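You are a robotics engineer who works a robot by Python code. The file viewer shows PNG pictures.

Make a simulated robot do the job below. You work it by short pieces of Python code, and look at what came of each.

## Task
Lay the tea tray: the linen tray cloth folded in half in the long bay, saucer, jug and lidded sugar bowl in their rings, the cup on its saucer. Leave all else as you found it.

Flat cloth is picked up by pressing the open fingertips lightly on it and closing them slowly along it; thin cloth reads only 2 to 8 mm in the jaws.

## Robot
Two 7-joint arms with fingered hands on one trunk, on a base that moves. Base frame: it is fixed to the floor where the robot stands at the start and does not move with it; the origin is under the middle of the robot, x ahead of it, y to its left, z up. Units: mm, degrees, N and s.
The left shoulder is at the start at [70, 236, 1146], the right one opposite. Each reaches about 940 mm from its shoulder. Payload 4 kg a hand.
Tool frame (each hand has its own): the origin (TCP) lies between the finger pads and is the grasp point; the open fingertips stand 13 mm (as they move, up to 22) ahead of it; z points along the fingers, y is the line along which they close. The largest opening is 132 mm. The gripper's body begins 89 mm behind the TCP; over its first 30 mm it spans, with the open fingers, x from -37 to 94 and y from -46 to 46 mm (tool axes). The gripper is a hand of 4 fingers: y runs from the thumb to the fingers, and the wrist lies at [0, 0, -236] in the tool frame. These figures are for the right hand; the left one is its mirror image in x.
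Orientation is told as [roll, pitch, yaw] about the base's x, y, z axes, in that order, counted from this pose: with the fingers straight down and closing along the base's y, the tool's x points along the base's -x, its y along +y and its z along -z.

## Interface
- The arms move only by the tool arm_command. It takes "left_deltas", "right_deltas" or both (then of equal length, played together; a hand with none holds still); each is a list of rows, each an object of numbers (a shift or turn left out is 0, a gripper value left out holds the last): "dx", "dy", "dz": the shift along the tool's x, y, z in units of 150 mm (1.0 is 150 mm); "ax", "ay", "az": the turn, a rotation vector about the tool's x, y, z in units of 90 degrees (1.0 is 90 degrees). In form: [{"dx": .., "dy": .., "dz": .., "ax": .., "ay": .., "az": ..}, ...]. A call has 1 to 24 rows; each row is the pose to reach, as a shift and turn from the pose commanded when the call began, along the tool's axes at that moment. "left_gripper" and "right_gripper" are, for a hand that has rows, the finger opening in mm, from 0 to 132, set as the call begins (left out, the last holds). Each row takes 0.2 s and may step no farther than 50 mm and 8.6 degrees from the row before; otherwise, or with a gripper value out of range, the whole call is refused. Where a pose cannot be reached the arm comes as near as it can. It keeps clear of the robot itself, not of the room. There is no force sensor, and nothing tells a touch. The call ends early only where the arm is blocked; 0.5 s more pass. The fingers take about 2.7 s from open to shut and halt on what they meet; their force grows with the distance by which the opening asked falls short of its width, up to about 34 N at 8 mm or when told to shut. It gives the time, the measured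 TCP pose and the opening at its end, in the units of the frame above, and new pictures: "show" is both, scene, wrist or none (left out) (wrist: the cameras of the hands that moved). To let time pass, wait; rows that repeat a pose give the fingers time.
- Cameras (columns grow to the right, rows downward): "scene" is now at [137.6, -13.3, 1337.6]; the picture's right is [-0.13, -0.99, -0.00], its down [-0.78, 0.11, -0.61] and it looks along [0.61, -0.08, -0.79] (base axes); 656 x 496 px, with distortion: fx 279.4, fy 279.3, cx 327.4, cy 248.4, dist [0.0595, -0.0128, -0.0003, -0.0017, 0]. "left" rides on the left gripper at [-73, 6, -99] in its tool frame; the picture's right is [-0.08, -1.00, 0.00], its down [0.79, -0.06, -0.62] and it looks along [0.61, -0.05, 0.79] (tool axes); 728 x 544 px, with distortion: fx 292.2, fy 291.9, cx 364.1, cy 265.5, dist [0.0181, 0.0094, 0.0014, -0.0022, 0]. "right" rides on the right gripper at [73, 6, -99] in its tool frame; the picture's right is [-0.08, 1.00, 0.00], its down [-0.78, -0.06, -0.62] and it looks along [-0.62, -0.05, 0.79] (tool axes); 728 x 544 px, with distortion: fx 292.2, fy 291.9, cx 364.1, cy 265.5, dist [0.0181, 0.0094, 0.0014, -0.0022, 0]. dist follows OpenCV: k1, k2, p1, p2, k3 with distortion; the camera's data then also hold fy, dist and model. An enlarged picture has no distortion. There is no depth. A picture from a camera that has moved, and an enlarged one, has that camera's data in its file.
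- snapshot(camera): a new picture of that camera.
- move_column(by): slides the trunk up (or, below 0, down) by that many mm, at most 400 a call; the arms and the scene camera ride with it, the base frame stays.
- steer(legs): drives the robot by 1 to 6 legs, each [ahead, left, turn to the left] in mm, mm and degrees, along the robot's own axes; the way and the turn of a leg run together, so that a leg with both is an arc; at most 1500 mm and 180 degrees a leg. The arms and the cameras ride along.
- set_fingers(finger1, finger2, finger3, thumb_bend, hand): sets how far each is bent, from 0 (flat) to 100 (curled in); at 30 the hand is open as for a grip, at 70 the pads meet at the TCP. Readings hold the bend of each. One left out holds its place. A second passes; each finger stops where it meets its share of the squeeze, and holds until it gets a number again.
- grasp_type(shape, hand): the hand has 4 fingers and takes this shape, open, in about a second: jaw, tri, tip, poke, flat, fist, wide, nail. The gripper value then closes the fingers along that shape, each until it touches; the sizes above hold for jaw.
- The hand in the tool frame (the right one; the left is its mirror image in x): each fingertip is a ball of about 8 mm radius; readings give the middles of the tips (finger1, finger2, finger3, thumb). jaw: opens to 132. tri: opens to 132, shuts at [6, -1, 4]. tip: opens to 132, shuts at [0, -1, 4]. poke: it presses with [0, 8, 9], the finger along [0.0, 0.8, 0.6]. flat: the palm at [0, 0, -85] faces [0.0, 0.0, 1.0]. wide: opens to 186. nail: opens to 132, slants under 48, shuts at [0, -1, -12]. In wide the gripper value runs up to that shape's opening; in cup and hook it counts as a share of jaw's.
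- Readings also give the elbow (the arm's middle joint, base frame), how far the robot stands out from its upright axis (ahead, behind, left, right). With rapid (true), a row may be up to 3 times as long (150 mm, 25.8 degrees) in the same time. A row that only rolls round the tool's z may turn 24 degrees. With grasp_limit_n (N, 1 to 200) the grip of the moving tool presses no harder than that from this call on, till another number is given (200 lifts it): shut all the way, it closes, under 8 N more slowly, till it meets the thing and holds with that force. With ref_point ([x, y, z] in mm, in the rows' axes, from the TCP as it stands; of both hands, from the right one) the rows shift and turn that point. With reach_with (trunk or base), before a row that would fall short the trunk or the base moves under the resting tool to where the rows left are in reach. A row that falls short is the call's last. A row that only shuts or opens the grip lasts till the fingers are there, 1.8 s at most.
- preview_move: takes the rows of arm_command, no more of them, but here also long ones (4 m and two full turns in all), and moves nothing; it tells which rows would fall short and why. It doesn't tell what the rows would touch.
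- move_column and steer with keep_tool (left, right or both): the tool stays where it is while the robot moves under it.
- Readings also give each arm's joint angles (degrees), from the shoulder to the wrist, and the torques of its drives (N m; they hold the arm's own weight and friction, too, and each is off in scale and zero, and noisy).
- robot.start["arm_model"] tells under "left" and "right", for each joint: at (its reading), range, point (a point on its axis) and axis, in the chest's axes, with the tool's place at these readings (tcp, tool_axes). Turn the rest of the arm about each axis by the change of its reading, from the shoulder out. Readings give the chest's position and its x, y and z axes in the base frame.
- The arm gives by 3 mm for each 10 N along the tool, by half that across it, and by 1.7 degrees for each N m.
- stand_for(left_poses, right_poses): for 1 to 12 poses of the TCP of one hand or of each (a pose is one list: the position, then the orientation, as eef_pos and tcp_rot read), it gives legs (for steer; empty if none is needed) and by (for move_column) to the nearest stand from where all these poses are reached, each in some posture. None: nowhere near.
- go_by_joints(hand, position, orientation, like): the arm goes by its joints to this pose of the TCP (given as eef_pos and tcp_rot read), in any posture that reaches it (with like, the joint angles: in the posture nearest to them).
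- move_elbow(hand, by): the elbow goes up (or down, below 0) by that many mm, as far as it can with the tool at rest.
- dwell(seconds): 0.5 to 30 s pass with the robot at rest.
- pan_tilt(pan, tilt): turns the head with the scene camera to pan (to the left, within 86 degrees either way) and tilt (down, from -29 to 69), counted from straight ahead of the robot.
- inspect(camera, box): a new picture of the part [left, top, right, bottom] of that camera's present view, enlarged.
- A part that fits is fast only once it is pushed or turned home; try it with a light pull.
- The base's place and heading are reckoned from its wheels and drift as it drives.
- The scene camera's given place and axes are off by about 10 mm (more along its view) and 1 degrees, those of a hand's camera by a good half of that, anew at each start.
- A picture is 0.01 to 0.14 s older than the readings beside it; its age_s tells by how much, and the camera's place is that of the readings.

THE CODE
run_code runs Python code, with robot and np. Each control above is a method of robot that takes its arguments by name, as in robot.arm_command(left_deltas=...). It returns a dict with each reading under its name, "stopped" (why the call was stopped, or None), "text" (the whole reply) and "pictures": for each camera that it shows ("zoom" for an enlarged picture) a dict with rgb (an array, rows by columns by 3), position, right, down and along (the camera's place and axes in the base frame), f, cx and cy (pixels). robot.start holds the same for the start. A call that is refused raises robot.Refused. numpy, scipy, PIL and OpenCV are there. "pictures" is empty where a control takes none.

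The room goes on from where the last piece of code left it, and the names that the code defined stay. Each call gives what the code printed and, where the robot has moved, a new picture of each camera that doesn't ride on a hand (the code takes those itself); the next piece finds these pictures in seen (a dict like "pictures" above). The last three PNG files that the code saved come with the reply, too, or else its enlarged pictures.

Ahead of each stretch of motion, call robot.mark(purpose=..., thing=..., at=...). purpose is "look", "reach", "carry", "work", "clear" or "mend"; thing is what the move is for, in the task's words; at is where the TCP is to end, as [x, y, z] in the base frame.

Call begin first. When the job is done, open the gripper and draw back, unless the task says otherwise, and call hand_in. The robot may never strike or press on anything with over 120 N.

Request:
begin()

```text
The code runs in /workdir/runs/start0.
clock: 0.0
left_eef_pos: [484.3, -15.2, 1105.3]
left_tcp_rot: [0.2, 0.1, 0.0]
left_opening: 131.7
left_shape: jaw
left_bend: [30.0, 30.0, 30.0, 30.0]
left_fingertips: [[-23.0, 74.3, 5.2], [-0.5, 73.9, 4.9], [22.3, 74.1, 5.1], [-0.6, -75.4, 3.9]]
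left_joint angles: [136.7, 4.4, -106.5, 84.7, -83.7, 47.2, -104.0]
left_joint torques: [16.09, 4.52, 5.74, -5.21, 0.01, -0.11, -0.12]
left_elbow: [315.7, 231.4, 1390.8]
right_eef_pos: [255.1, -612.3, 1060.3]
right_tcp_rot: [0.0, 0.1, 0.0]
right_opening: 132.1
right_shape: jaw
right_bend: [30.0, 30.0, 30.0, 30.0]
right_fingertips: [[22.4, 74.4, 5.2], [-0.1, 75.1, 5.0], [-22.7, 74.6, 5.0], [0.0, -74.7, 4.3]]
right_joint angles: [147.4, 6.6, 91.2, 109.6, 54.7, 48.7, 48.1]
right_joint torques: [10.08, -9.3, -4.72, -6.29, 0.18, 0.22, 0.13]
right_elbow: [255.4, -304.6, 1433.4]
trunk travel left (down, up): [-625.0, 315.0]
robot x, y, heading: [-0.8, -1.7, 0.0]
stands out: [586.0, 288.0, 302.0, 700.0]
chest position: [3.4, -1.8, 1145.4]
chest axes: [[1.0, 0.0, -0.0028], [0.0, 1.0, 0.0015], [0.0028, -0.0015, 1.0]]
head pan, tilt: [-7.7, 51.9]
at 0 s; pictures: scene
```

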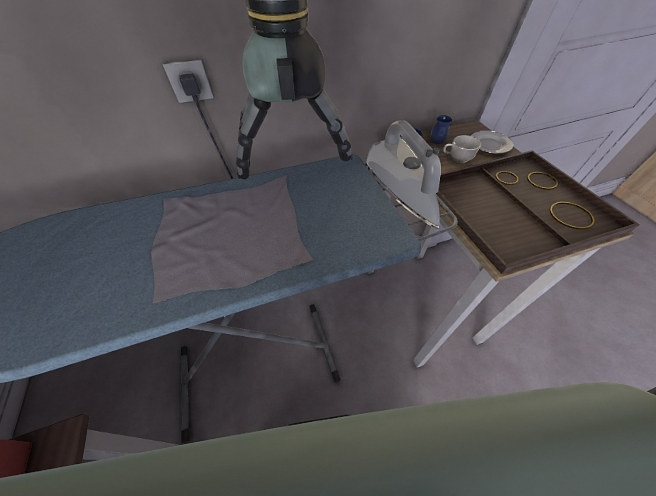

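```python
import pprint
print(robot.start.keys())
for k,v in robot.start.items():
    if k not in ('pictures','text'):
        print(k, v)
p=robot.start['pictures']['scene']
print({k:v for k,v in p.items() if k!='rgb'})
r=robot.inspect(camera='scene', box=[400,90,650,290])
print({k:v for k,v in r['pictures']['zoom'].items() if k!='rgb'})
r=robot.inspect(camera='scene', box=[130,150,330,320])
r=robot.inspect(camera='scene', box=[400,100,520,190])
```

```text
dict_keys(['stopped', 'text', 'clock', 'left_eef_pos', 'left_tcp_rot', 'left_opening', 'left_shape', 'left_bend', 'left_fingertips', 'left_joint angles', 'left_joint torques', 'left_elbow', 'right_eef_pos', 'right_tcp_rot', 'right_opening', 'right_shape', 'right_bend', 'right_fingertips', 'right_joint angles', 'right_joint torques', 'right_elbow', 'trunk travel left (down, up)', 'robot x, y, heading', 'stands out', 'chest position', 'chest axes', 'head pan, tilt', 'pictures', 'arm_model'])
stopped None
clock 0.0
left_eef_pos [484.3, -15.2, 1105.3]
left_tcp_rot [0.2, 0.1, 0.0]
left_opening 131.7
left_shape jaw
left_bend [30.0, 30.0, 30.0, 30.0]
left_fingertips [[-23.0, 74.3, 5.2], [-0.5, 73.9, 4.9], [22.3, 74.1, 5.1], [-0.6, -75.4, 3.9]]
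left_joint angles [136.7, 4.4, -106.5, 84.7, -83.7, 47.2, -104.0]
left_joint torques [16.09, 4.52, 5.74, -5.21, 0.01, -0.11, -0.12]
left_elbow [315.7, 231.4, 1390.8]
right_eef_pos [255.1, -612.3, 1060.3]
right_tcp_rot [0.0, 0.1, 0.0]
right_opening 132.1
right_shape jaw
right_bend [30.0, 30.0, 30.0, 30.0]
right_fingertips [[22.4, 74.4, 5.2], [-0.1, 75.1, 5.0], [-22.7, 74.6, 5.0], [0.0, -74.7, 4.3]]
right_joint angles [147.4, 6.6, 91.2, 109.6, 54.7, 48.7, 48.1]
right_joint torques [10.08, -9.3, -4.72, -6.29, 0.18, 0.22, 0.13]
right_elbow [255.4, -304.6, 1433.4]
trunk travel left (down, up) [-625.0, 315.0]
robot x, y, heading [-0.8, -1.7, 0.0]
stands out [586.0, 288.0, 302.0, 700.0]
chest position [3.4, -1.8, 1145.4]
chest axes [[1.0, 0.0, -0.0028], [0.0, 1.0, 0.0015], [0.0028, -0.0015, 1.0]]
head pan, tilt [-7.7, 51.9]
arm_model {'left': {'at': [136.67, 4.41, -106.48, 84.75, -83.67, 47.23, -103.96], 'range': [[-66.0, 170.0], [-23.0, 147.0], [-147.0, 147.0], [2.0, 144.0], [-84.0, 84.0], [-115.0, 115.0], [-172.0, 172.0]], 'point': [[66.7, 164.0, 0.2], [66.7, 237.3, 0.1], [137.8, 245.4, 75.9], [311.8, 234.4, 248.3], [421.6, -25.3, 251.3], [477.8, -11.5, 198.3], [478.0, -11.6, 143.3]], 'axis': [[0.0, -1.0, 0.0015], [-0.7293, 0.0011, 0.6842], [-0.6821, -0.078, -0.7271], [0.6844, 0.2818, -0.6724], [-0.6557, -0.1652, -0.7367], [-0.2413, 0.9704, -0.0029], [-0.0045, 0.0019, 1.0]], 'slides': [False, False, False, False, False, False, False], 'tcp': [478.9, -11.9, -38.1], 'tool_axes': [[-1.0, -0.0001, -0.0045], [0.0, 1.0, -0.0019], [0.0045, -0.0019, -1.0]]}, 'right': {'at': [147.39, 6.56, 91.16, 109.6, 54.67, 48.7, 48.05], 'range': [[-66.0, 170.0], [-23.0, 147.0], [-147.0, 147.0], [2.0, 144.0], [-84.0, 84.0], [-115.0, 115.0], [-172.0, 172.0]], 'point': [[66.7, -160.5, 0.7], [66.7, -233.8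, 0.8], [122.3, -245.5, 88.2], [250.5, -304.2, 288.8], [204.0, -569.6, 205.8], [248.1, -609.1, 154.3], [248.4, -609.2, 99.3]], 'axis': [[0.0, -1.0, 0.0015], [0.8439, -0.0008, -0.5365], [0.533, -0.113, 0.8386], [0.845, 0.0193, -0.5345], [0.4873, -0.4396, 0.7545], [0.6685, 0.7437, 0.0017], [0.0048, -0.002, -1.0]], 'slides': [False, False, False, False, False, False, False], 'tcp': [249.3, -609.6, -82.1], 'tool_axes': [[-1.0, 0.0, -0.0048], [0.0, 1.0, -0.002], [0.0048, -0.002, -1.0]]}}
{'position': array([ 137.6,  -13.3, 1337.6]), 'right': array([-0.1333, -0.9911, -0.0011]), 'down': array([-0.7821,  0.1059, -0.6141]), 'along': array([ 0.6087, -0.081 , -0.7892]), 'f': 279.4, 'cx': 327.4, 'cy': 248.4, 'fy': 279.3, 'dist': array([ 0.0595, -0.0128, -0.0003, -0.0017,  0.    ]), 'model': 'radial', 'age_s': 0.043}
{'position': array([ 137.6,  -13.3, 1337.6]), 'right': array([-0.1333, -0.9911, -0.0011]), 'down': array([-0.7821,  0.1059, -0.6141]), 'along': array([ 0.6087, -0.081 , -0.7892]), 'f': 712.3, 'cx': -148.9, 'cy': 395.8, 'age_s': 0.043}
at 0 s; pictures: 002_zoom.png, 003_zoom.png, 004_zoom.png
```

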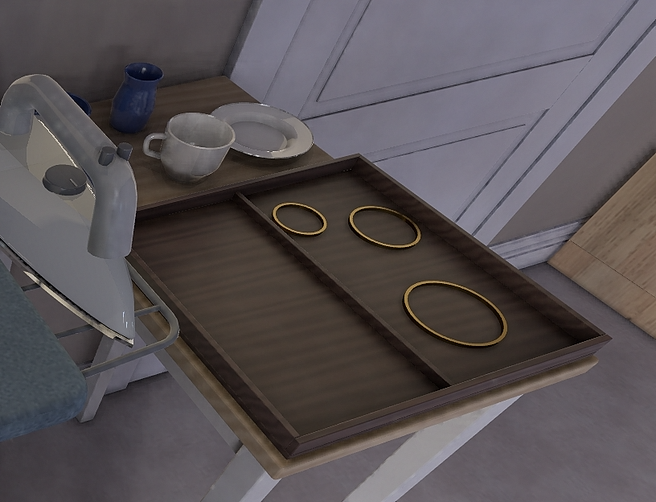

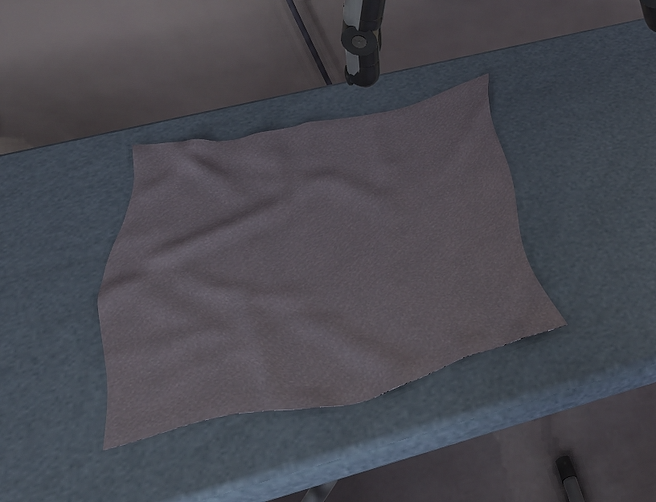

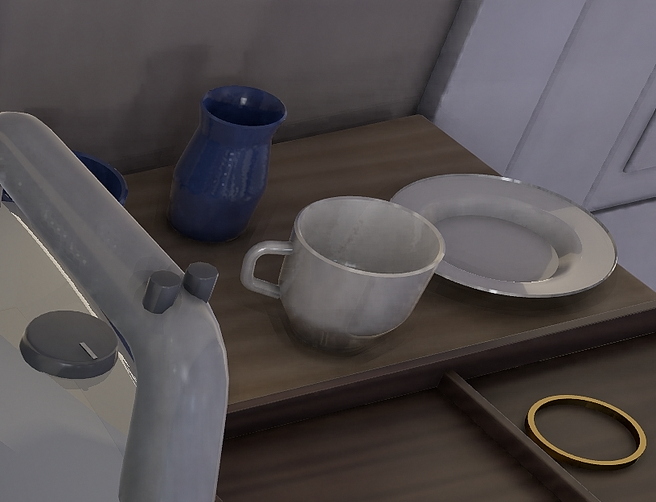

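```python
from PIL import Image
import os
print(os.getcwd())
P={}
for c in ['left','right','scene']:
    r=robot.snapshot(camera=c)
    P[c+'0']=r['pictures'][c]
    print(c,{k:v for k,v in r['pictures'][c].items() if k!='rgb'})
Image.fromarray(P['left0']['rgb']).save('l0.png')
Image.fromarray(P['right0']['rgb']).save('r0.png')
```

```text
/workdir/runs/start0
left {'position': array([ 559.2,  -10.3, 1204. ]), 'right': array([ 7.830e-02, -9.969e-01, -9.000e-04]), 'down': array([-0.7843, -0.0621,  0.6172]), 'along': array([-0.6153, -0.0477, -0.7869]), 'f': 292.2, 'cx': 364.1, 'cy': 265.5, 'fy': 291.9, 'dist': array([ 0.0181,  0.0094,  0.0014, -0.0022,  0.    ]), 'model': 'radial', 'age_s': 0.05}
right {'position': array([ 182.1, -607.3, 1158.4]), 'right': array([0.0773, 0.997 , 0.001 ]), 'down': array([ 0.7849, -0.0615,  0.6166]), 'along': array([ 0.6148, -0.0469, -0.7873]), 'f': 292.2, 'cx': 364.1, 'cy': 265.5, 'fy': 291.9, 'dist': array([ 0.0181,  0.0094,  0.0014, -0.0022,  0.    ]), 'model': 'radial', 'age_s': 0.055}
scene {'position': array([ 137.6,  -13.3, 1337.6]), 'right': array([-0.1333, -0.9911, -0.0011]), 'down': array([-0.7821,  0.1059, -0.6141]), 'along': array([ 0.6087, -0.081 , -0.7892]), 'f': 279.4, 'cx': 327.4, 'cy': 248.4, 'fy': 279.3, 'dist': array([ 0.0595, -0.0128, -0.0003, -0.0017,  0.    ]), 'model': 'radial', 'age_s': 0.043}
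at 0 s; pictures: l0.png, r0.png
```

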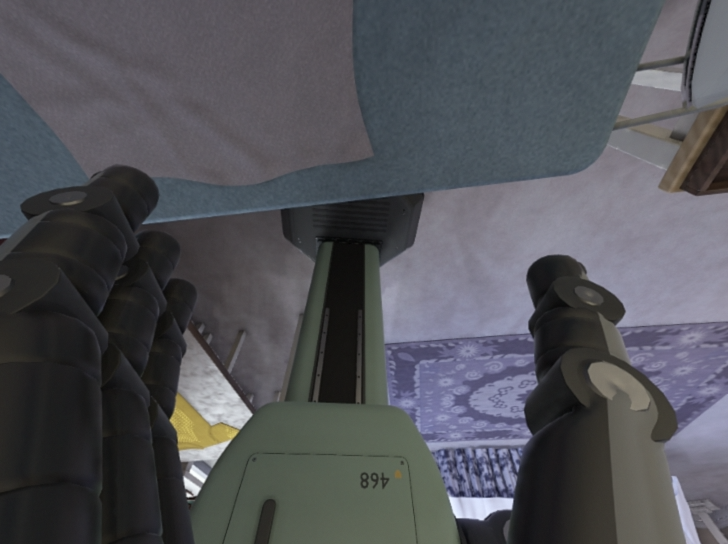

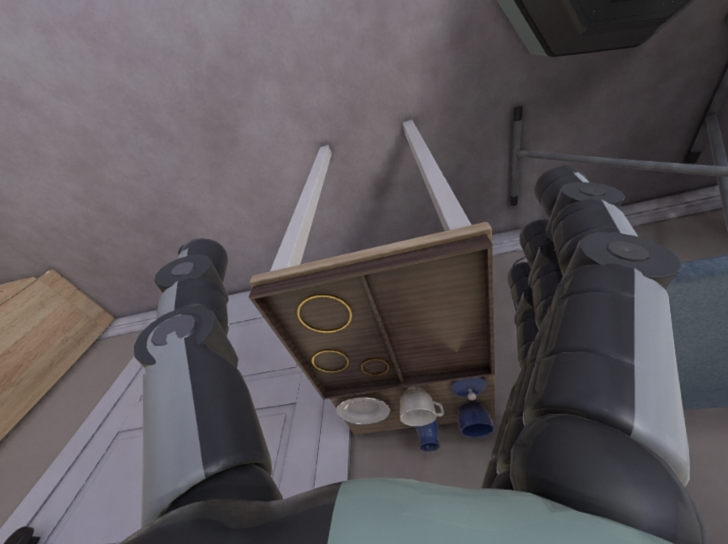

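```python
Z={}
r=robot.inspect(camera='right', box=[325,360,505,470]); Z['r_items']=r['pictures']['zoom']
r=robot.inspect(camera='right', box=[240,210,510,440]); Z['r_tray']=r['pictures']['zoom']
r=robot.inspect(camera='right', box=[400,365,505,455]); Z['r_bowl']=r['pictures']['zoom']
for k in Z:
    print(k,{a:b for a,b in Z[k].items() if a!='rgb'},Z[k]['rgb'].shape)
```

```text
r_items {'position': array([ 182.1, -607.3, 1158.4]), 'right': array([0.0773, 0.997 , 0.001 ]), 'down': array([ 0.7849, -0.0615,  0.6166]), 'along': array([ 0.6148, -0.0469, -0.7873]), 'f': 1187.2, 'cx': 157.7, 'cy': -329.7, 'age_s': 0.055} (543, 728, 3)
r_tray {'position': array([ 182.1, -607.3, 1158.4]), 'right': array([0.0773, 0.997 , 0.001 ]), 'down': array([ 0.7849, -0.0615,  0.6166]), 'along': array([ 0.6148, -0.0469, -0.7873]), 'f': 694.1, 'cx': 337.3, 'cy': 131.8, 'age_s': 0.055} (543, 728, 3)
r_bowl {'position': array([ 182.1, -607.3, 1158.4]), 'right': array([0.0773, 0.997 , 0.001 ]), 'down': array([ 0.7849, -0.0615,  0.6166]), 'along': array([ 0.6148, -0.0469, -0.7873]), 'f': 1788.9, 'cx': -174.9, 'cy': -605.2, 'age_s': 0.055} (543, 728, 3)
at 0 s; pictures: 008_zoom.png, 009_zoom.png, 010_zoom.png
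```

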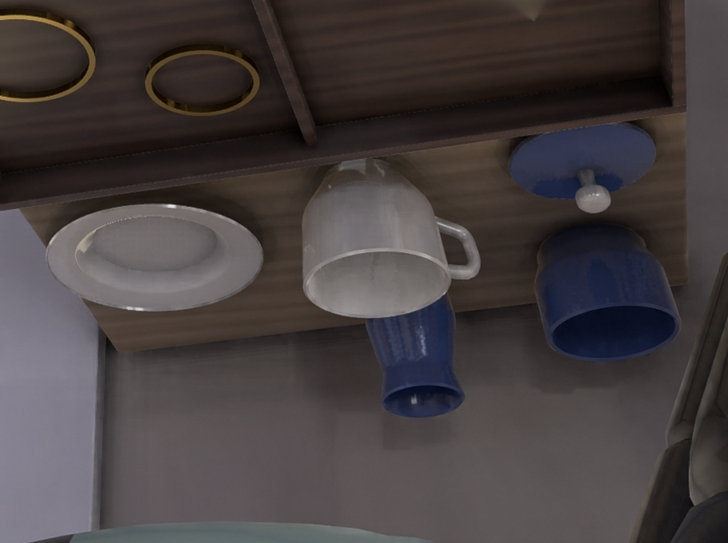

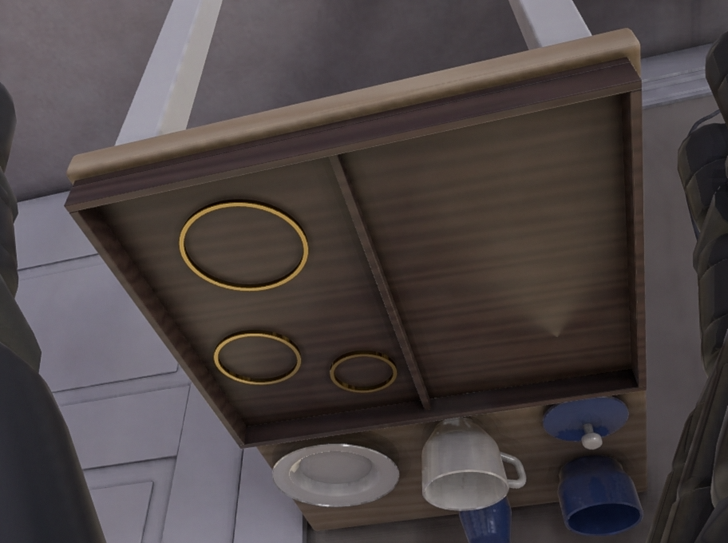

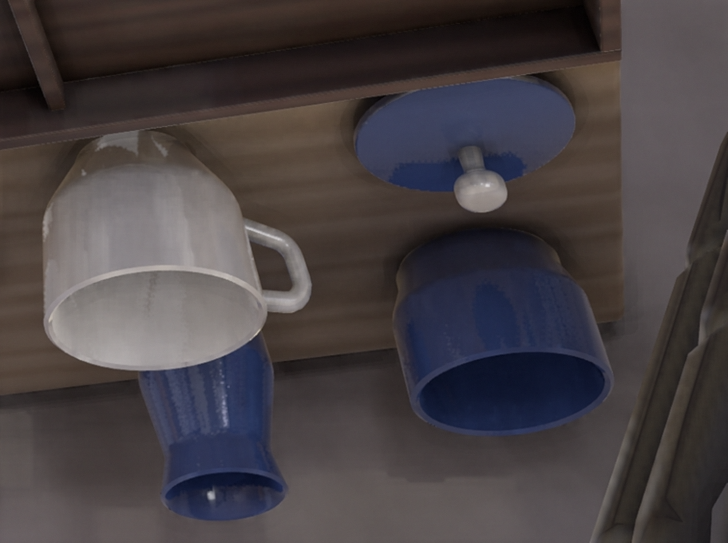

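```python
import cv2
from scipy.spatial.transform import Rotation as Rot
np.set_printoptions(precision=1,suppress=True)
def ray(p,u,v):
    f=p['f'];fy=p.get('fy',f)
    if 'dist' in p and p['dist'] is not None:
        K=np.array([[f,0,p['cx']],[0,fy,p['cy']],[0,0,1.]])
        x,y=cv2.undistortPoints(np.array([[[u,v]]],float),K,np.array(p['dist'],float))[0,0]
    else:
        x=(u-p['cx'])/f;y=(v-p['cy'])/fy
    d=np.array(p['right'])*x+np.array(p['down'])*y+np.array(p['along'])
    return np.array(p['position'],float),d/np.linalg.norm(d)
def onz(p,u,v,z):
    o,d=ray(p,u,v);return o+d*(z-o[2])/d[2]
def tri(*obs):
    A=np.zeros((3,3));b=np.zeros(3);rs=[]
    for p,u,v in obs:
        o,d=ray(p,u,v);M=np.eye(3)-np.outer(d,d);A+=M;b+=M@o;rs.append((o,M))
    X=np.linalg.solve(A,b)
    return X,[round(float(np.linalg.norm(M@(X-o))),1) for o,M in rs]
def proj(p,X):
    X=np.atleast_2d(np.array(X,float))-np.array(p['position'])
    x=X@np.array(p['right']);y=X@np.array(p['down']);z=X@np.array(p['along'])
    x=x/z;y=y/z
    if 'dist' in p and p['dist'] is not None:
        k1,k2,p1,p2,k3=p['dist'];r2=x*x+y*y;g=1+k1*r2+k2*r2*r2+k3*r2**3
        x,y=x*g+2*p1*x*y+p2*(r2+2*x*x),y*g+p1*(r2+2*y*y)+2*p2*x*y
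    return np.stack([x*p['f']+p['cx'],y*p.get('fy',p['f'])+p['cy']],1)
def zoom(cam,box,name=None):
    z=robot.inspect(camera=cam,box=box)['pictures']['zoom']
    if name: Z[name]=z
    return z
zoom('scene',[400,90,650,290],'s_tray');zoom('scene',[130,150,330,320],'s_cloth');zoom('scene',[400,100,520,190],'s_items')
for n,a,b in [('tray nr',(611,338),(65,206)),('tray nl',(298,440),(641,82)),('tray fr',(359,155),(243,447)),('big',(455,313),(244,246)),('mid',(385,226),(258,358)),('small',(299,218),(363,372)),('div far',(238,193),(427,407)),('div near',(450,386),(333,158))]:
    print(n,*tri((Z['s_tray'],*a),(Z['r_tray'],*b)))
for n,a,b in [('jug top',(244,105),(423,400)),('cup top',(369,236),(377,283)),('saucer',(504,236),(155,257)),('table fr',(420,114),(119,352))]:
    print(n,*tri((Z['s_items'],*a),(Z['r_items'],*b)))
for n,a,b in [('cloth nr',(567,324),(373,156))]:
    print(n,*tri((Z['s_cloth'],*a),(P['left0'],*b)))
```

```text
tray nr [ 509.6 -823.9  810.8] [4.2, 4.2]
tray nl [ 429.8 -446.   819.7] [5.1, 5.1]
tray fr [ 833.4 -750.   815.5] [1.0, 1.0]
big [ 572.5 -708.9  798.6] [3.9, 3.9]
mid [ 714.6 -719.3  799.5] [3.0, 3.0]
small [ 742.1 -627.4  800. ] [2.5, 2.5]
div far [ 788.2 -570.4  808.6] [1.5, 1.5]
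div near [ 479.9 -633.   807.4] [1.6, 1.6]
jug top [ 977.5 -508.8  867.2] [0.1, 0.1]
cup top [ 859.2 -538.3  851.9] [0.5, 0.5]
saucer [ 912.7 -665.5  807.8] [1.1, 1.1]
table fr [1089.7 -705.3  788.7] [0.2, 0.2]
cloth nr [460.  -27.8 887.4] [0.3, 0.3]
at 0 s; pictures: 011_zoom.png, 012_zoom.png, 013_zoom.png
```

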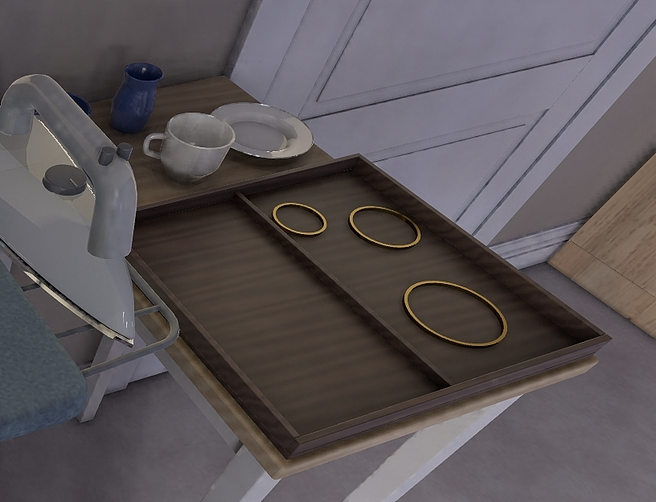

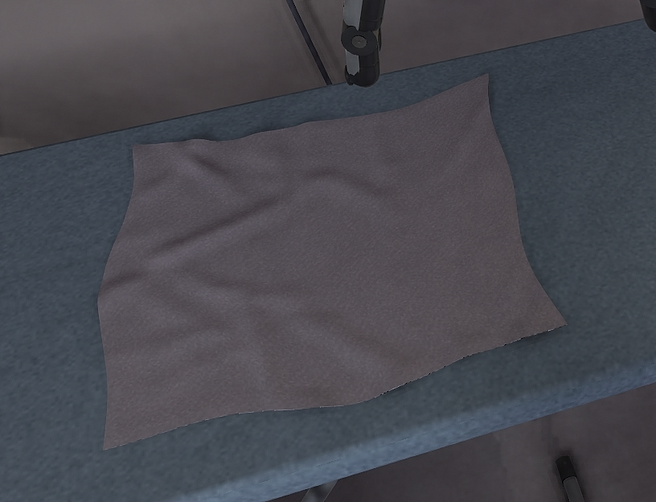

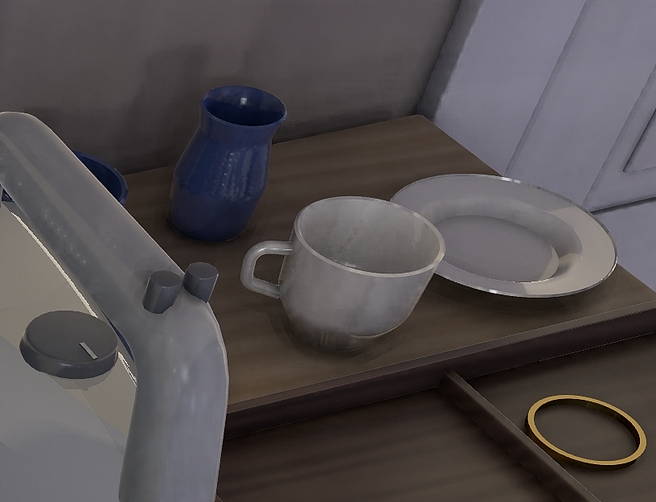

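```python
zb=887
C={}
for n,a in [('nr',(567,324)),('nl',(104,450)),('fl',(133,144)),('fr',(489,73))]:
    C[n]=onz(Z['s_cloth'],*a,zb);print(n,C[n])
for a,b in [('nr','nl'),('fr','fl'),('nr','fr'),('nl','fl'),('nr','fl'),('nl','fr')]: print(a,b,np.linalg.norm(C[a]-C[b]))
for n,a in [('nr',(65,206)),('nl',(641,82)),('fr',(243,447)),('fl',(646,391))]:
    print('tray',n,onz(Z['r_tray'],*a,815))
def topdown(p,z,x0,x1,y0,y1,s=1.0,grid=50):
    # image: up=+x, left=+y
    xs=np.arange(x1,x0,-1/s);ys=np.arange(y1,y0,-1/s)
    YY,XX=np.meshgrid(ys,xs)
    pts=np.stack([XX.ravel(),YY.ravel(),np.full(XX.size,z)],1)
    uv=proj(p,pts).astype(np.float32)
    dep=(pts-np.array(p['position']))@np.array(p['along'])
    uv[dep<1]=-1000
    im=cv2.remap(np.ascontiguousarray(p['rgb']),uv[:,0].reshape(XX.shape),uv[:,1].reshape(XX.shape),cv2.INTER_CUBIC)
    im=np.clip(255*(im/255.)**0.7,0,255).astype(np.uint8)
    if grid:
        ov=im.copy()
        for x in np.arange(np.ceil(x0/grid)*grid,x1,grid):
            r=int(round((x1-x)*s));cv2.line(ov,(0,r),(im.shape[1],r),(255,255,0),1);cv2.putText(im,str(int(x)),(2,r-2),0,0.4,(255,255,0),1);cv2.putText(ov,str(int(x)),(2,r-2),0,0.4,(255,255,0),1)
        for y in np.arange(np.ceil(y0/grid)*grid,y1,grid):
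            c=int(round((y1-y)*s));cv2.line(ov,(c,0),(c,im.shape[0]),(255,255,0),1);cv2.putText(im,str(int(y)),(c+2,12),0,0.4,(255,255,0),1);cv2.putText(ov,str(int(y)),(c+2,12),0,0.4,(255,255,0),1)
        im=cv2.addWeighted(im,0.7,ov,0.3,0)
    return im
def save(im,n): Image.fromarray(im).save(n)
save(topdown(P['scene0'],887,250,950,-550,750,0.9),'a.png')
save(topdown(P['right0'],815,350,1150,-900,-300,1.2),'b.png')
save(topdown(P['left0'],887,350,750,-400,350,1.3),'c.png')
```

```text
nr [460.3 -28.1 887. ]
nl [405.2 256.4 887. ]
fl [682.5 297.4 887. ]
fr [734.7  11.4 887. ]
nr nl 289.7763841822701
fr fl 290.70555948519404
nr fr 277.2098052766235
nl fl 280.26067883949804
nr fl 394.088312332663
nl fr 410.55496660113374
tray nr [ 500.1 -818.8  815. ]
tray nl [ 426.8 -444.6  815. ]
tray fr [ 832.3 -749.6  815. ]
tray fl [ 763.5 -376.8  815. ]
at 0 s; pictures: a.png, b.png, c.png
```

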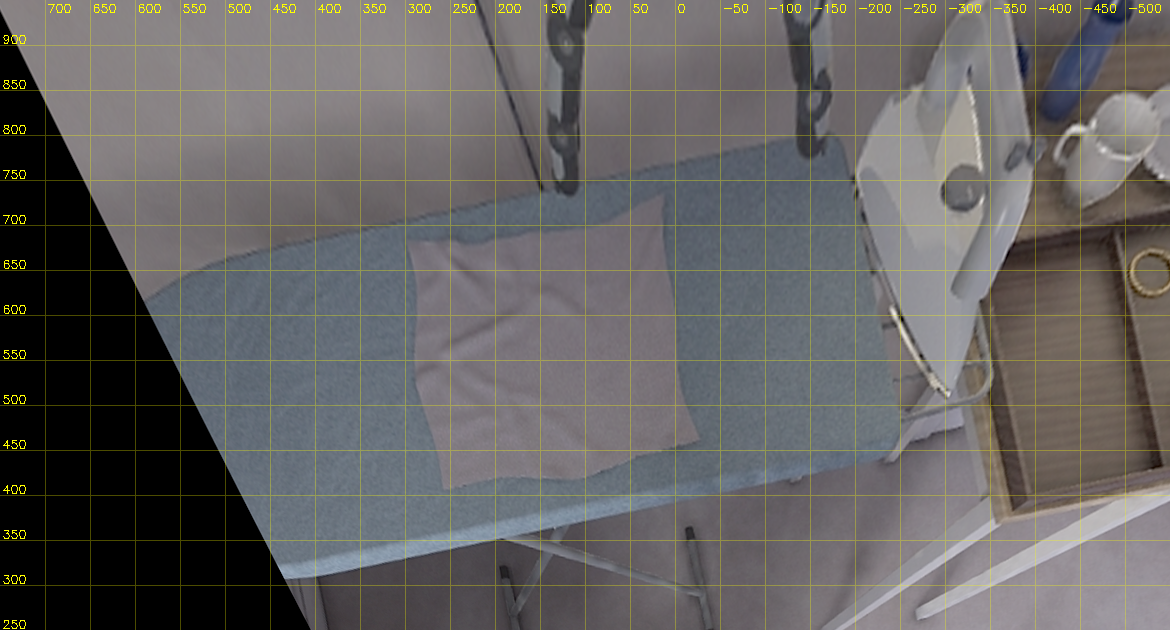

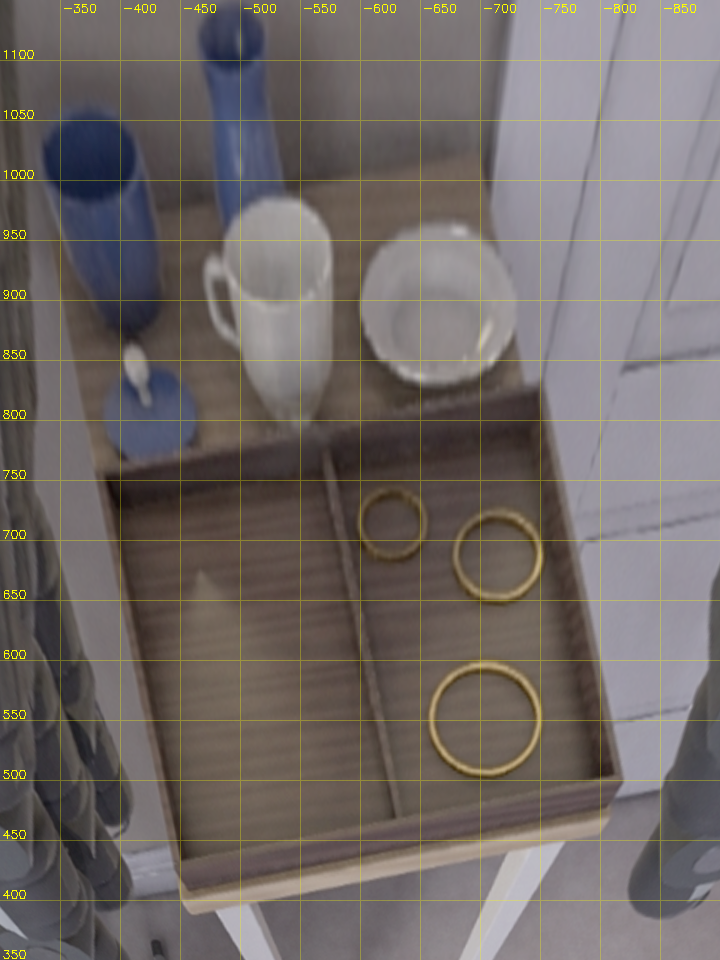

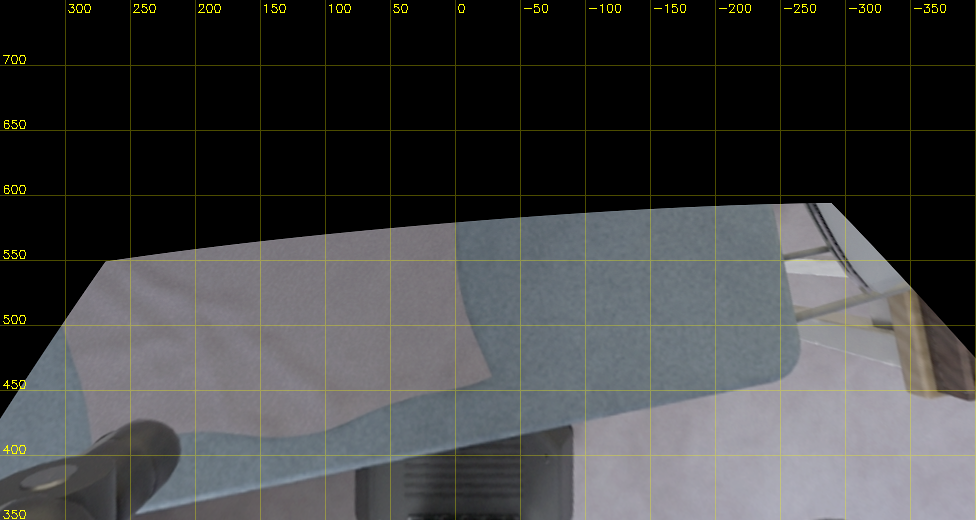

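```python
for n,a in [('foot r near',(337,380)),('foot r far',(312,306)),('foot l near',(185,443)),('foot l far',(184,347)),('leg nl',(420,366)),('leg nr',(480,344))]:
    print(n,onz(P['scene0'],*a,0))
for n,a in [('leg nl',(408,121)),('leg nr',(325,146)),('foot r near',(518,106)),('foot r far',(513,204)),('wall',(520,248)),('wall2',(120,335))]:
    print(n,onz(P['right0'],*a,0))
save(topdown(P['right0'],0,-400,1300,-1700,300,0.55,100),'a.png')
save(topdown(P['left0'],200,-500,600,-700,700,0.7,100),'b.png')
zoom('scene',[350,100,480,250],'s_iron');
save(Z['s_iron']['rgb'],'c.png')
AM=robot.start['arm_model']
def rotm(ax,a):
    ax=np.array(ax,float);ax/=np.linalg.norm(ax);return Rot.from_rotvec(ax*a).as_matrix()
def fk(hand,q,full=False):
    m=AM[hand];R=np.eye(3);t=np.zeros(3);pts=[];axs=[]
    for i in range(7):
        p=np.array(m['point'][i]);a=np.array(m['axis'][i])
        pts.append(R@p+t);axs.append(R@a)
        Ri=rotm(a,np.radians(q[i]-m['at'][i]));ti=p-Ri@p
        t=R@ti+t;R=R@Ri
    pos=R@np.array(m['tcp'])+t;Rt=R@np.array(m['tool_axes']).T
    return (pos,Rt,np.array(pts),np.array(axs)) if full else (pos,Rt)
R0=np.diag([-1.,1,-1])
def rpy2R(r): return Rot.from_euler('xyz',r,degrees=True).as_matrix()@R0
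def R2rpy(R): return Rot.from_matrix(R@R0.T).as_euler('xyz',degrees=True)
S=robot.start
for h in ['left','right']:
    p,R,pts,ax=fk(h,S[h+'_joint angles'],True)
    Ca=np.array(S['chest axes']).T
    print(h,Ca@p+S['chest position'],R2rpy(Ca@R),np.linalg.norm(pts[3]-pts[1]),np.linalg.norm(pts[5]-pts[3]))
```

```text
foot r near [436.1 -95.    0. ]
foot r far [802.6 -20.3   0. ]
foot l near [302.5 517.1   0. ]
foot l far [679.2 591.8   0. ]
leg nl [ 445.4 -476.     0. ]
leg nr [ 506.4 -788.1    0. ]
leg nl [ 435.6 -465.8    0. ]
leg nr [ 498.6 -779.4    0. ]
foot r near [419.5 -82.5   0. ]
foot r far [800.1  -9.5   0. ]
wall [1038.    78.2    0. ]
wall2 [ 1499.8 -2177.6     0. ]
left [ 482.6  -13.5 1106.2] [-0.  -0.2  0. ] 348.8347168397361 300.8320488882847
right [ 252.7 -611.1 1061.4] [ 0.  -0.1 -0. ] 348.83033400183365 333.22849261369976
at 0 s; pictures: a.png, b.png, c.png
```

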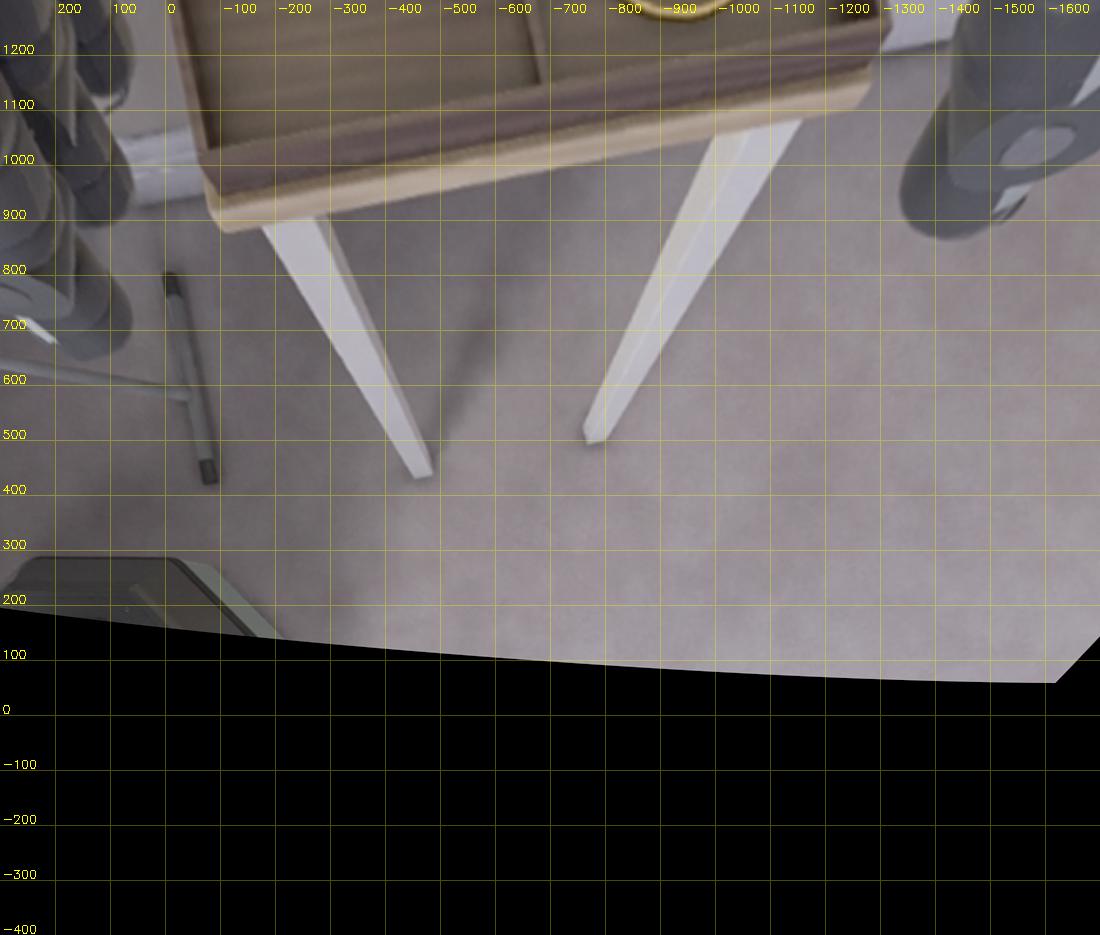

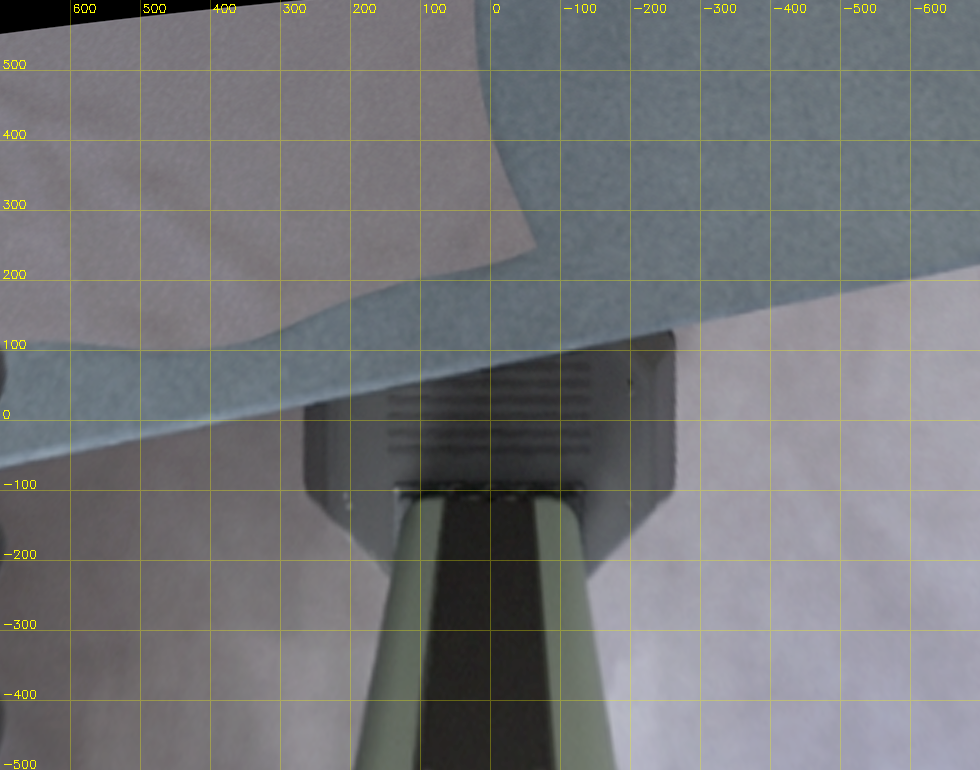

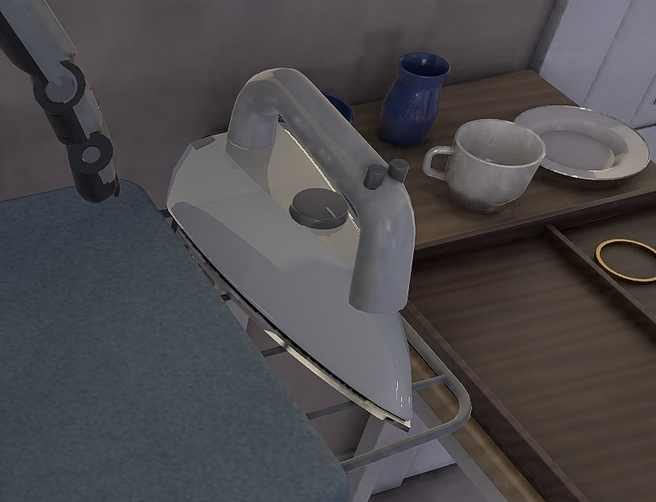

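```python
from scipy.interpolate import CubicSpline, PchipInterpolator
from scipy.spatial.transform import Slerp, RotationSpline
LAST=dict(robot.start)
CMD={}
def sync(r=None,hands=('left','right')):
    r=r or LAST
    for h in hands: CMD[h]=(np.array(r[h+'_eef_pos'],float),rpy2R(r[h+'_tcp_rot']))
sync()
def curve(hand,wps):
    """dense smooth path through waypoints [(pos,rpy or R)], corners rounded"""
    ps=[CMD[hand][0]]+[np.array(w[0],float) for w in wps]
    Rs=[CMD[hand][1]]
    for w in wps:
        Rs.append(Rs[-1] if w[1] is None else (np.array(w[1]) if np.ndim(w[1])==2 else rpy2R(w[1])))
    d=[max(np.linalg.norm(ps[i+1]-ps[i]),np.degrees(Rot.from_matrix(Rs[i].T@Rs[i+1]).magnitude())*5.8,1e-3) for i in range(len(ps)-1)]
    s=np.r_[0,np.cumsum(d)]
    rv=np.array([Rot.from_matrix(Rs[0].T@R).as_rotvec() for R in Rs])
    f=PchipInterpolator(s,np.hstack([np.array(ps),rv]))
    t=np.linspace(0,s[-1],400);X=f(t)
    dl=np.maximum(np.linalg.norm(np.diff(X[:,:3],axis=0),axis=1),np.degrees(np.linalg.norm(np.diff(X[:,3:],axis=0),axis=1))*5.8)
    L=np.r_[0,np.cumsum(dl+1e-9)]
    return X,L,Rs[0]
def prof(n,ramp=2.5):
    k=np.arange(n)+0.5
    v=np.minimum(1,np.minimum(k+0.3,n-k+0.3)/ramp)
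    return np.cumsum(v)/v.sum()
def mkrows(hand,poses):
    p0,Rc=CMD[hand];rows=[]
    for p,R in poses:
        d=Rc.T@(p-p0)/150;a=Rot.from_matrix(Rc.T@R).as_rotvec()/(np.pi/2)
        rows.append(dict(dx=float(d[0]),dy=float(d[1]),dz=float(d[2]),ax=float(a[0]),ay=float(a[1]),az=float(a[2])))
    return rows
def plan(left=None,right=None,step=42,n=None,ramp=2.5):
    cs={h:curve(h,w) for h,w in (('left',left),('right',right)) if w}
    Lm=max(c[1][-1] for c in cs.values())
    if n is None:
        n=1
        while n<24 and np.diff(np.r_[0,prof(n,ramp)]).max()*Lm>step: n+=1
    out={}
    for h,(X,L,Rb) in cs.items():
        s=prof(n,ramp)*L[-1]
        Y=np.stack([np.interp(s,L,X[:,i]) for i in range(6)],1)
        out[h]=[(y[:3],Rb@Rot.from_rotvec(y[3:]).as_matrix()) for y in Y]
    return out
def prev(pl):
    r=robot.preview_move(**{h+'_deltas':mkrows(h,ps) for h,ps in pl.items()})
    print(r['text']);return r
HIST=[]
def report(r,hands):
    for h in hands:
        print(h,'pos',np.array(r[h+'_eef_pos']),'err',np.array(r[h+'_eef_pos'])-CMD[h][0],'rot',r[h+'_tcp_rot'],'open',r[h+'_opening'],'bend',r[h+'_bend'])
        print('   tips',r[h+'_fingertips'],'\n   q',r[h+'_joint angles'],'tq',r[h+'_joint torques'],'elbow',r[h+'_elbow'])
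    print('   t',r['clock'],'chest',r['chest position'],'base',r['robot x, y, heading'],'stopped',r['stopped'])
def run(pl,quiet=False,**kw):
    global LAST
    r=robot.arm_command(**{h+'_deltas':mkrows(h,ps) for h,ps in pl.items()},**kw)
    LAST=r;HIST.append(r)
    for h,ps in pl.items(): CMD[h]=ps[-1]
    if not quiet: report(r,pl.keys())
    if r['stopped']:
        print('STOPPED',r['stopped'],r['text']);sync(r,list(pl.keys()))
    return r
def snap(cam,name):
    r=robot.snapshot(camera=cam);p=r['pictures'][cam];p['cam']=cam;p['base']=LAST['robot x, y, heading'];p['rd']=LAST;P[name]=p;return p
for c in ['left','right','scene']: P[c+'0']['cam']=c;P[c+'0']['rd']=robot.start
pl=plan(left=[((664,150,1010),(0,0,8.3))],right=[((380,-200,1065),(0,0,4)),((452,124,1010),(0,0,8.3))])
print(len(pl['left']))
prev(pl);
print(robot.stand_for(left_poses=[[664,150,895,0,0,8.3]],right_poses=[[452,124,895,0,0,8.3]])['text'])
```

```text
21
right hand would fall short: row 7, 8, 9, 10, 11, 12, 13, 14, 15, 16, 17, 18, 19, 20, 21 (row 7: the arm would meet the robot's body; short by 39.0 mm and 0.0 degrees; the last pose is in reach with the trunk moved by 50.0 mm; with reach_with the robot looks for a place from which the rows are in reach)
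left fingertips at the last pose, as now bent (base frame): [[676.0, 227.0, 1004.0], [653.0, 224.0, 1004.0], [630.0, 221.0, 1004.0], [675.0, 76.0, 1006.0]]
right fingertips at the last pose, as now bent (base frame): [[418.0, 194.0, 1006.0], [440.0, 198.0, 1006.0], [463.0, 201.0, 1006.0], [462.0, 50.0, 1007.0]]
legs: [[75.0, 0.0, 0.0]]
by: 0.0
at 0 s; pictures: scene
```

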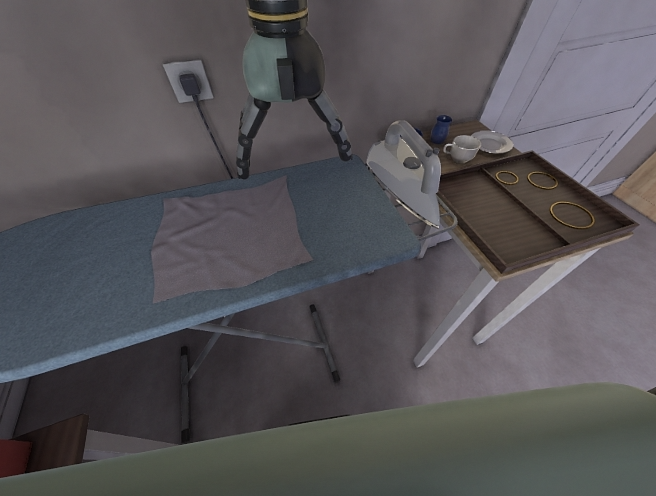

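```python
from scipy.optimize import least_squares
def chestT(base=(0,0,0),z=1145.4):
    Rb=Rot.from_euler('z',base[2],degrees=True).as_matrix()
    return np.array([base[0],base[1],0])+Rb@np.array([4.2,0,z]),Rb
def ik(hand,pos,R,q0,base=(0,0,0),z=1145.4,fix=None,w=0.003):
    c,Rb=chestT(base,z);pc=Rb.T@(np.array(pos,float)-c);Rc=Rb.T@R
    rg=np.array(AM[hand]['range'])
    def f(q):
        p,Rt=fk(hand,q)
        e=[p-pc,np.degrees(Rot.from_matrix(Rc.T@Rt).as_rotvec())*3,w*(q-q0)]
        if fix: e.append([(q[fix[0]]-fix[1])*1.0])
        return np.concatenate(e)
    s=least_squares(f,np.clip(q0,rg[:,0]+.1,rg[:,1]-.1),bounds=(rg[:,0],rg[:,1]),max_nfev=60)
    p,Rt,pts,ax=fk(hand,s.x,True)
    return s.x,np.linalg.norm(s.fun[:6]),Rb@pts[3]+c
def family(hand,pos,rpy,base=(0,0,0),z=1145.4,tries=14):
    rg=np.array(AM[hand]['range']);rng=np.random.default_rng(0);out=[]
    R=rpy2R(rpy) if np.ndim(rpy)==1 else rpy
    for i in range(tries):
        q0=rg[:,0]+(rg[:,1]-rg[:,0])*rng.uniform(.1,.9,7)
        q,e,el=ik(hand,pos,R,q0,base,z)
        if e<1: out.append((el[2],q,el))
    out.sort(key=lambda a:a[0])
    print(hand,pos,rpy if np.ndim(rpy)==1 else R2rpy(rpy),base,z,len(out))
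    for _,q,el in out: print('   q',q,'elbow',el,'margin',round(np.minimum(q-rg[:,0],rg[:,1]-q).min()))
family('right',(452,124,897),(0,0,8.3))
family('left',(664,150,897),(0,0,8.3))
family('right',(255,-612,1060),(0,0,0))
```

```text
right (452, 124, 897) (0, 0, 8.3) (0, 0, 0) 1145.4 3
   q [104.5  -7.7 -95.6  83.7 -84.   15.3  83.2] elbow [ 400.7 -156.1 1229.2] margin 0
   q [104.5  -7.7 -95.6  83.7 -84.   15.3  83.2] elbow [ 400.7 -156.1 1229.2] margin 0
   q [ 130.4  -14.8 -125.3   92.5  -40.9   37.   103.1] elbow [ 333.  -119.8 1346.2] margin 8
left (664, 150, 897) (0, 0, 8.3) (0, 0, 0) 1145.4 5
   q [ 104.4   12.  -110.9   54.6  -84.    21.8 -130.6] elbow [ 408.5  281.1 1221.8] margin 0
   q [ 104.4   12.  -110.9   54.6  -84.    21.8 -130.6] elbow [ 408.5  281.1 1221.8] margin 0
   q [ 104.4   12.  -110.9   54.6  -84.    21.8 -130.6] elbow [ 408.5  281.1 1221.8] margin 0
   q [ 106.8   11.5 -116.5   56.8  -80.    26.4 -128.1] elbow [ 405.9  279.3 1233.2] margin 4
   q [ 115.5    8.2 -136.    64.7  -61.5   40.2 -115.4] elbow [ 393.5  265.7 1275.2] margin 11
right (255, -612, 1060) (0, 0, 0) (0, 0, 0) 1145.4 5
   q [128.5  10.8  75.9 104.9  84.   37.9  57.5] elbow [ 328.1 -328.2 1362.1] margin 0
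   q [ 27.9 134.1 -30.9 104.9 -84.   37.9  -5.6] elbow [ -13.6 -494.4 1362.2] margin 0
   q [ 18.1 147.  -39.4 108.4 -60.9  46.9   1.3] elbow [   6.1 -439.4 1420.5] margin 0
   q [146.8   7.1  91.4 109.   55.   48.5  48.4] elbow [ 257.5 -307.7 1431.5] margin 23
   q [170.   10.1 112.6 112.    9.1  54.7  29.8] elbow [ 140.4 -322.8 1476.2] margin 0
at 0 s; pictures: none, as the robot has not moved
```

```python
import time
def rod(a,t):
    K=np.array([[0,-a[2],a[1]],[a[2],0,-a[0]],[-a[1],a[0],0]]);return np.eye(3)+np.sin(t)*K+(1-np.cos(t))*K@K
AMn={h:dict(p=np.array(AM[h]['point']),a=np.array(AM[h]['axis'])/np.linalg.norm(AM[h]['axis'],axis=1)[:,None],at=np.array(AM[h]['at']),tcp=np.array(AM[h]['tcp']),T=np.array(AM[h]['tool_axes']).T,rg=np.array(AM[h]['range'])) for h in AM if h in('left','right')}
def fk(hand,q,full=False):
    m=AMn[hand];R=np.eye(3);t=np.zeros(3);pts=[];axs=[]
    for i in range(7):
        p=m['p'][i];a=m['a'][i];pts.append(R@p+t);axs.append(R@a)
        Ri=rod(a,np.radians(q[i]-m['at'][i]));t=R@(p-Ri@p)+t;R=R@Ri
    pos=R@m['tcp']+t;Rt=R@m['T']
    return (pos,Rt,np.array(pts),np.array(axs)) if full else (pos,Rt)
def ikn(hand,pc,Rc,q0,it=60,center=0.0):
    rg=AMn[hand]['rg'];q=np.array(q0,float)
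    for k in range(it):
        p,Rt,pts,ax=fk(hand,q,True)
        e=np.r_[pc-p,200*cv2.Rodrigues(Rc@Rt.T)[0].ravel()]
        J=np.vstack([np.cross(ax,p-pts).T,200*ax.T])
        Jp=J.T@np.linalg.inv(J@J.T+25*np.eye(6))
        dq=np.degrees(Jp@e)
        if center:
            g=(np.exp(-(q-rg[:,0])/12)-np.exp(-(rg[:,1]-q)/12));g[3]=0
            N=np.linalg.svd(J)[2][-1];dq+=N*np.clip(center*(N@g),-4,4)
        elif np.linalg.norm(e)<0.3: break
        q=np.clip(q+dq*min(1,20/max(abs(dq).max(),1e-6)),rg[:,0],rg[:,1])
    p,Rt,pts,ax=fk(hand,q,True)
    return q,np.linalg.norm(np.r_[pc-p,200*cv2.Rodrigues(Rc@Rt.T)[0].ravel()]),pts
def family(hand,pos,rpy,base=(0,0,0),z=1145.4,tries=24,show=True):
    rg=AMn[hand]['rg'];rng=np.random.default_rng(0);out=[]
    R=rpy2R(rpy) if np.ndim(rpy)==1 else rpy
    c,Rb=chestT(base,z);pc=Rb.T@(np.array(pos,float)-c);Rc=Rb.T@R
    for i in range(tries):
        q0=rg[:,0]+(rg[:,1]-rg[:,0])*rng.uniform(.1,.9,7)
        q,e,pts=ikn(hand,pc,Rc,q0,it=70,center=20)
        if e<3 and not any(abs(q-o[1]).max()<20 for o in out): out.append((np.minimum(q-rg[:,0],rg[:,1]-q).min(),q,Rb@pts[3]+c))
    out.sort(key=lambda a:-a[0])
    if show:
        print(hand,pos,rpy if np.ndim(rpy)==1 else R2rpy(rpy),base,z)
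        for m,q,el in out[:4]: print('   q',np.round(q),'elbow',np.round(el),'margin',round(m))
    return out
t=time.time()
for z in [1145,1300,1400,1455]:
    family('right',(452,124,897),(0,0,8.3),(60,0,0),z)
    family('left',(664,150,897),(0,0,8.3),(60,0,0),z)
print(time.time()-t)
```

```text
right (452, 124, 897) (0, 0, 8.3) (60, 0, 0) 1145
   q [ 123.  -10. -111.  101.  -57.   28.  104.] elbow [ 418. -145. 1323.] margin 13
left (664, 150, 897) (0, 0, 8.3) (60, 0, 0) 1145
   q [ 118.   18. -127.   83.  -65.   30. -109.] elbow [ 438.  321. 1288.] margin 19
right (452, 124, 897) (0, 0, 8.3) (60, 0, 0) 1300
   q [  98.  -12. -115.   93.  -63.    7.   96.] elbow [ 463. -132. 1333.] margin 11
left (664, 150, 897) (0, 0, 8.3) (60, 0, 0) 1300
   q [  97.   18. -122.   76.  -62.   14. -113.] elbow [ 468.  322. 1328.] margin 22
   q [  30.   -2.  -14.   84.   12. -115.  100.] elbow [ 332.  218. 1016.] margin 0
right (452, 124, 897) (0, 0, 8.3) (60, 0, 0) 1400
   q [  80.  -12. -115.   80.  -66.   -6.   85.] elbow [ 457. -132. 1328.] margin 11
   q [  15.  -10.  -57.   87.   30. -105.  -70.] elbow [ 236. -149. 1079.] margin 10
left (664, 150, 897) (0, 0, 8.3) (60, 0, 0) 1400
   q [  83.   16. -118.   64.  -60.    7. -120.] elbow [ 469.  306. 1346.] margin 24
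   q [  26.   -5.   -3.   73.  -17. -100.  121.] elbow [ 312.  205. 1104.] margin 15
   q [  27.   -3.  -15.   72.   25. -100.   88.] elbow [ 316.  211. 1106.] margin 15
right (452, 124, 897) (0, 0, 8.3) (60, 0, 0) 1455
   q [ 12. -12. -54.  79.  29. -96. -72.] elbow [ 218. -139. 1131.] margin 11
   q [  69.  -12. -112.   71.  -67.  -14.   75.] elbow [ 438. -133. 1325.] margin 11
left (664, 150, 897) (0, 0, 8.3) (60, 0, 0) 1455
   q [  75.   13. -115.   54.  -59.    4. -127.] elbow [ 461.  286. 1354.] margin 25
   q [ 27.  -3.  -5.  63. -26. -91. 130.] elbow [ 318.  218. 1161.] margin 20
   q [ 26.  -5. -11.  64.  19. -91.  91.] elbow [ 312.  200. 1159.] margin 18
11.274532079696655
at 0 s; pictures: none, as the robot has not moved
```

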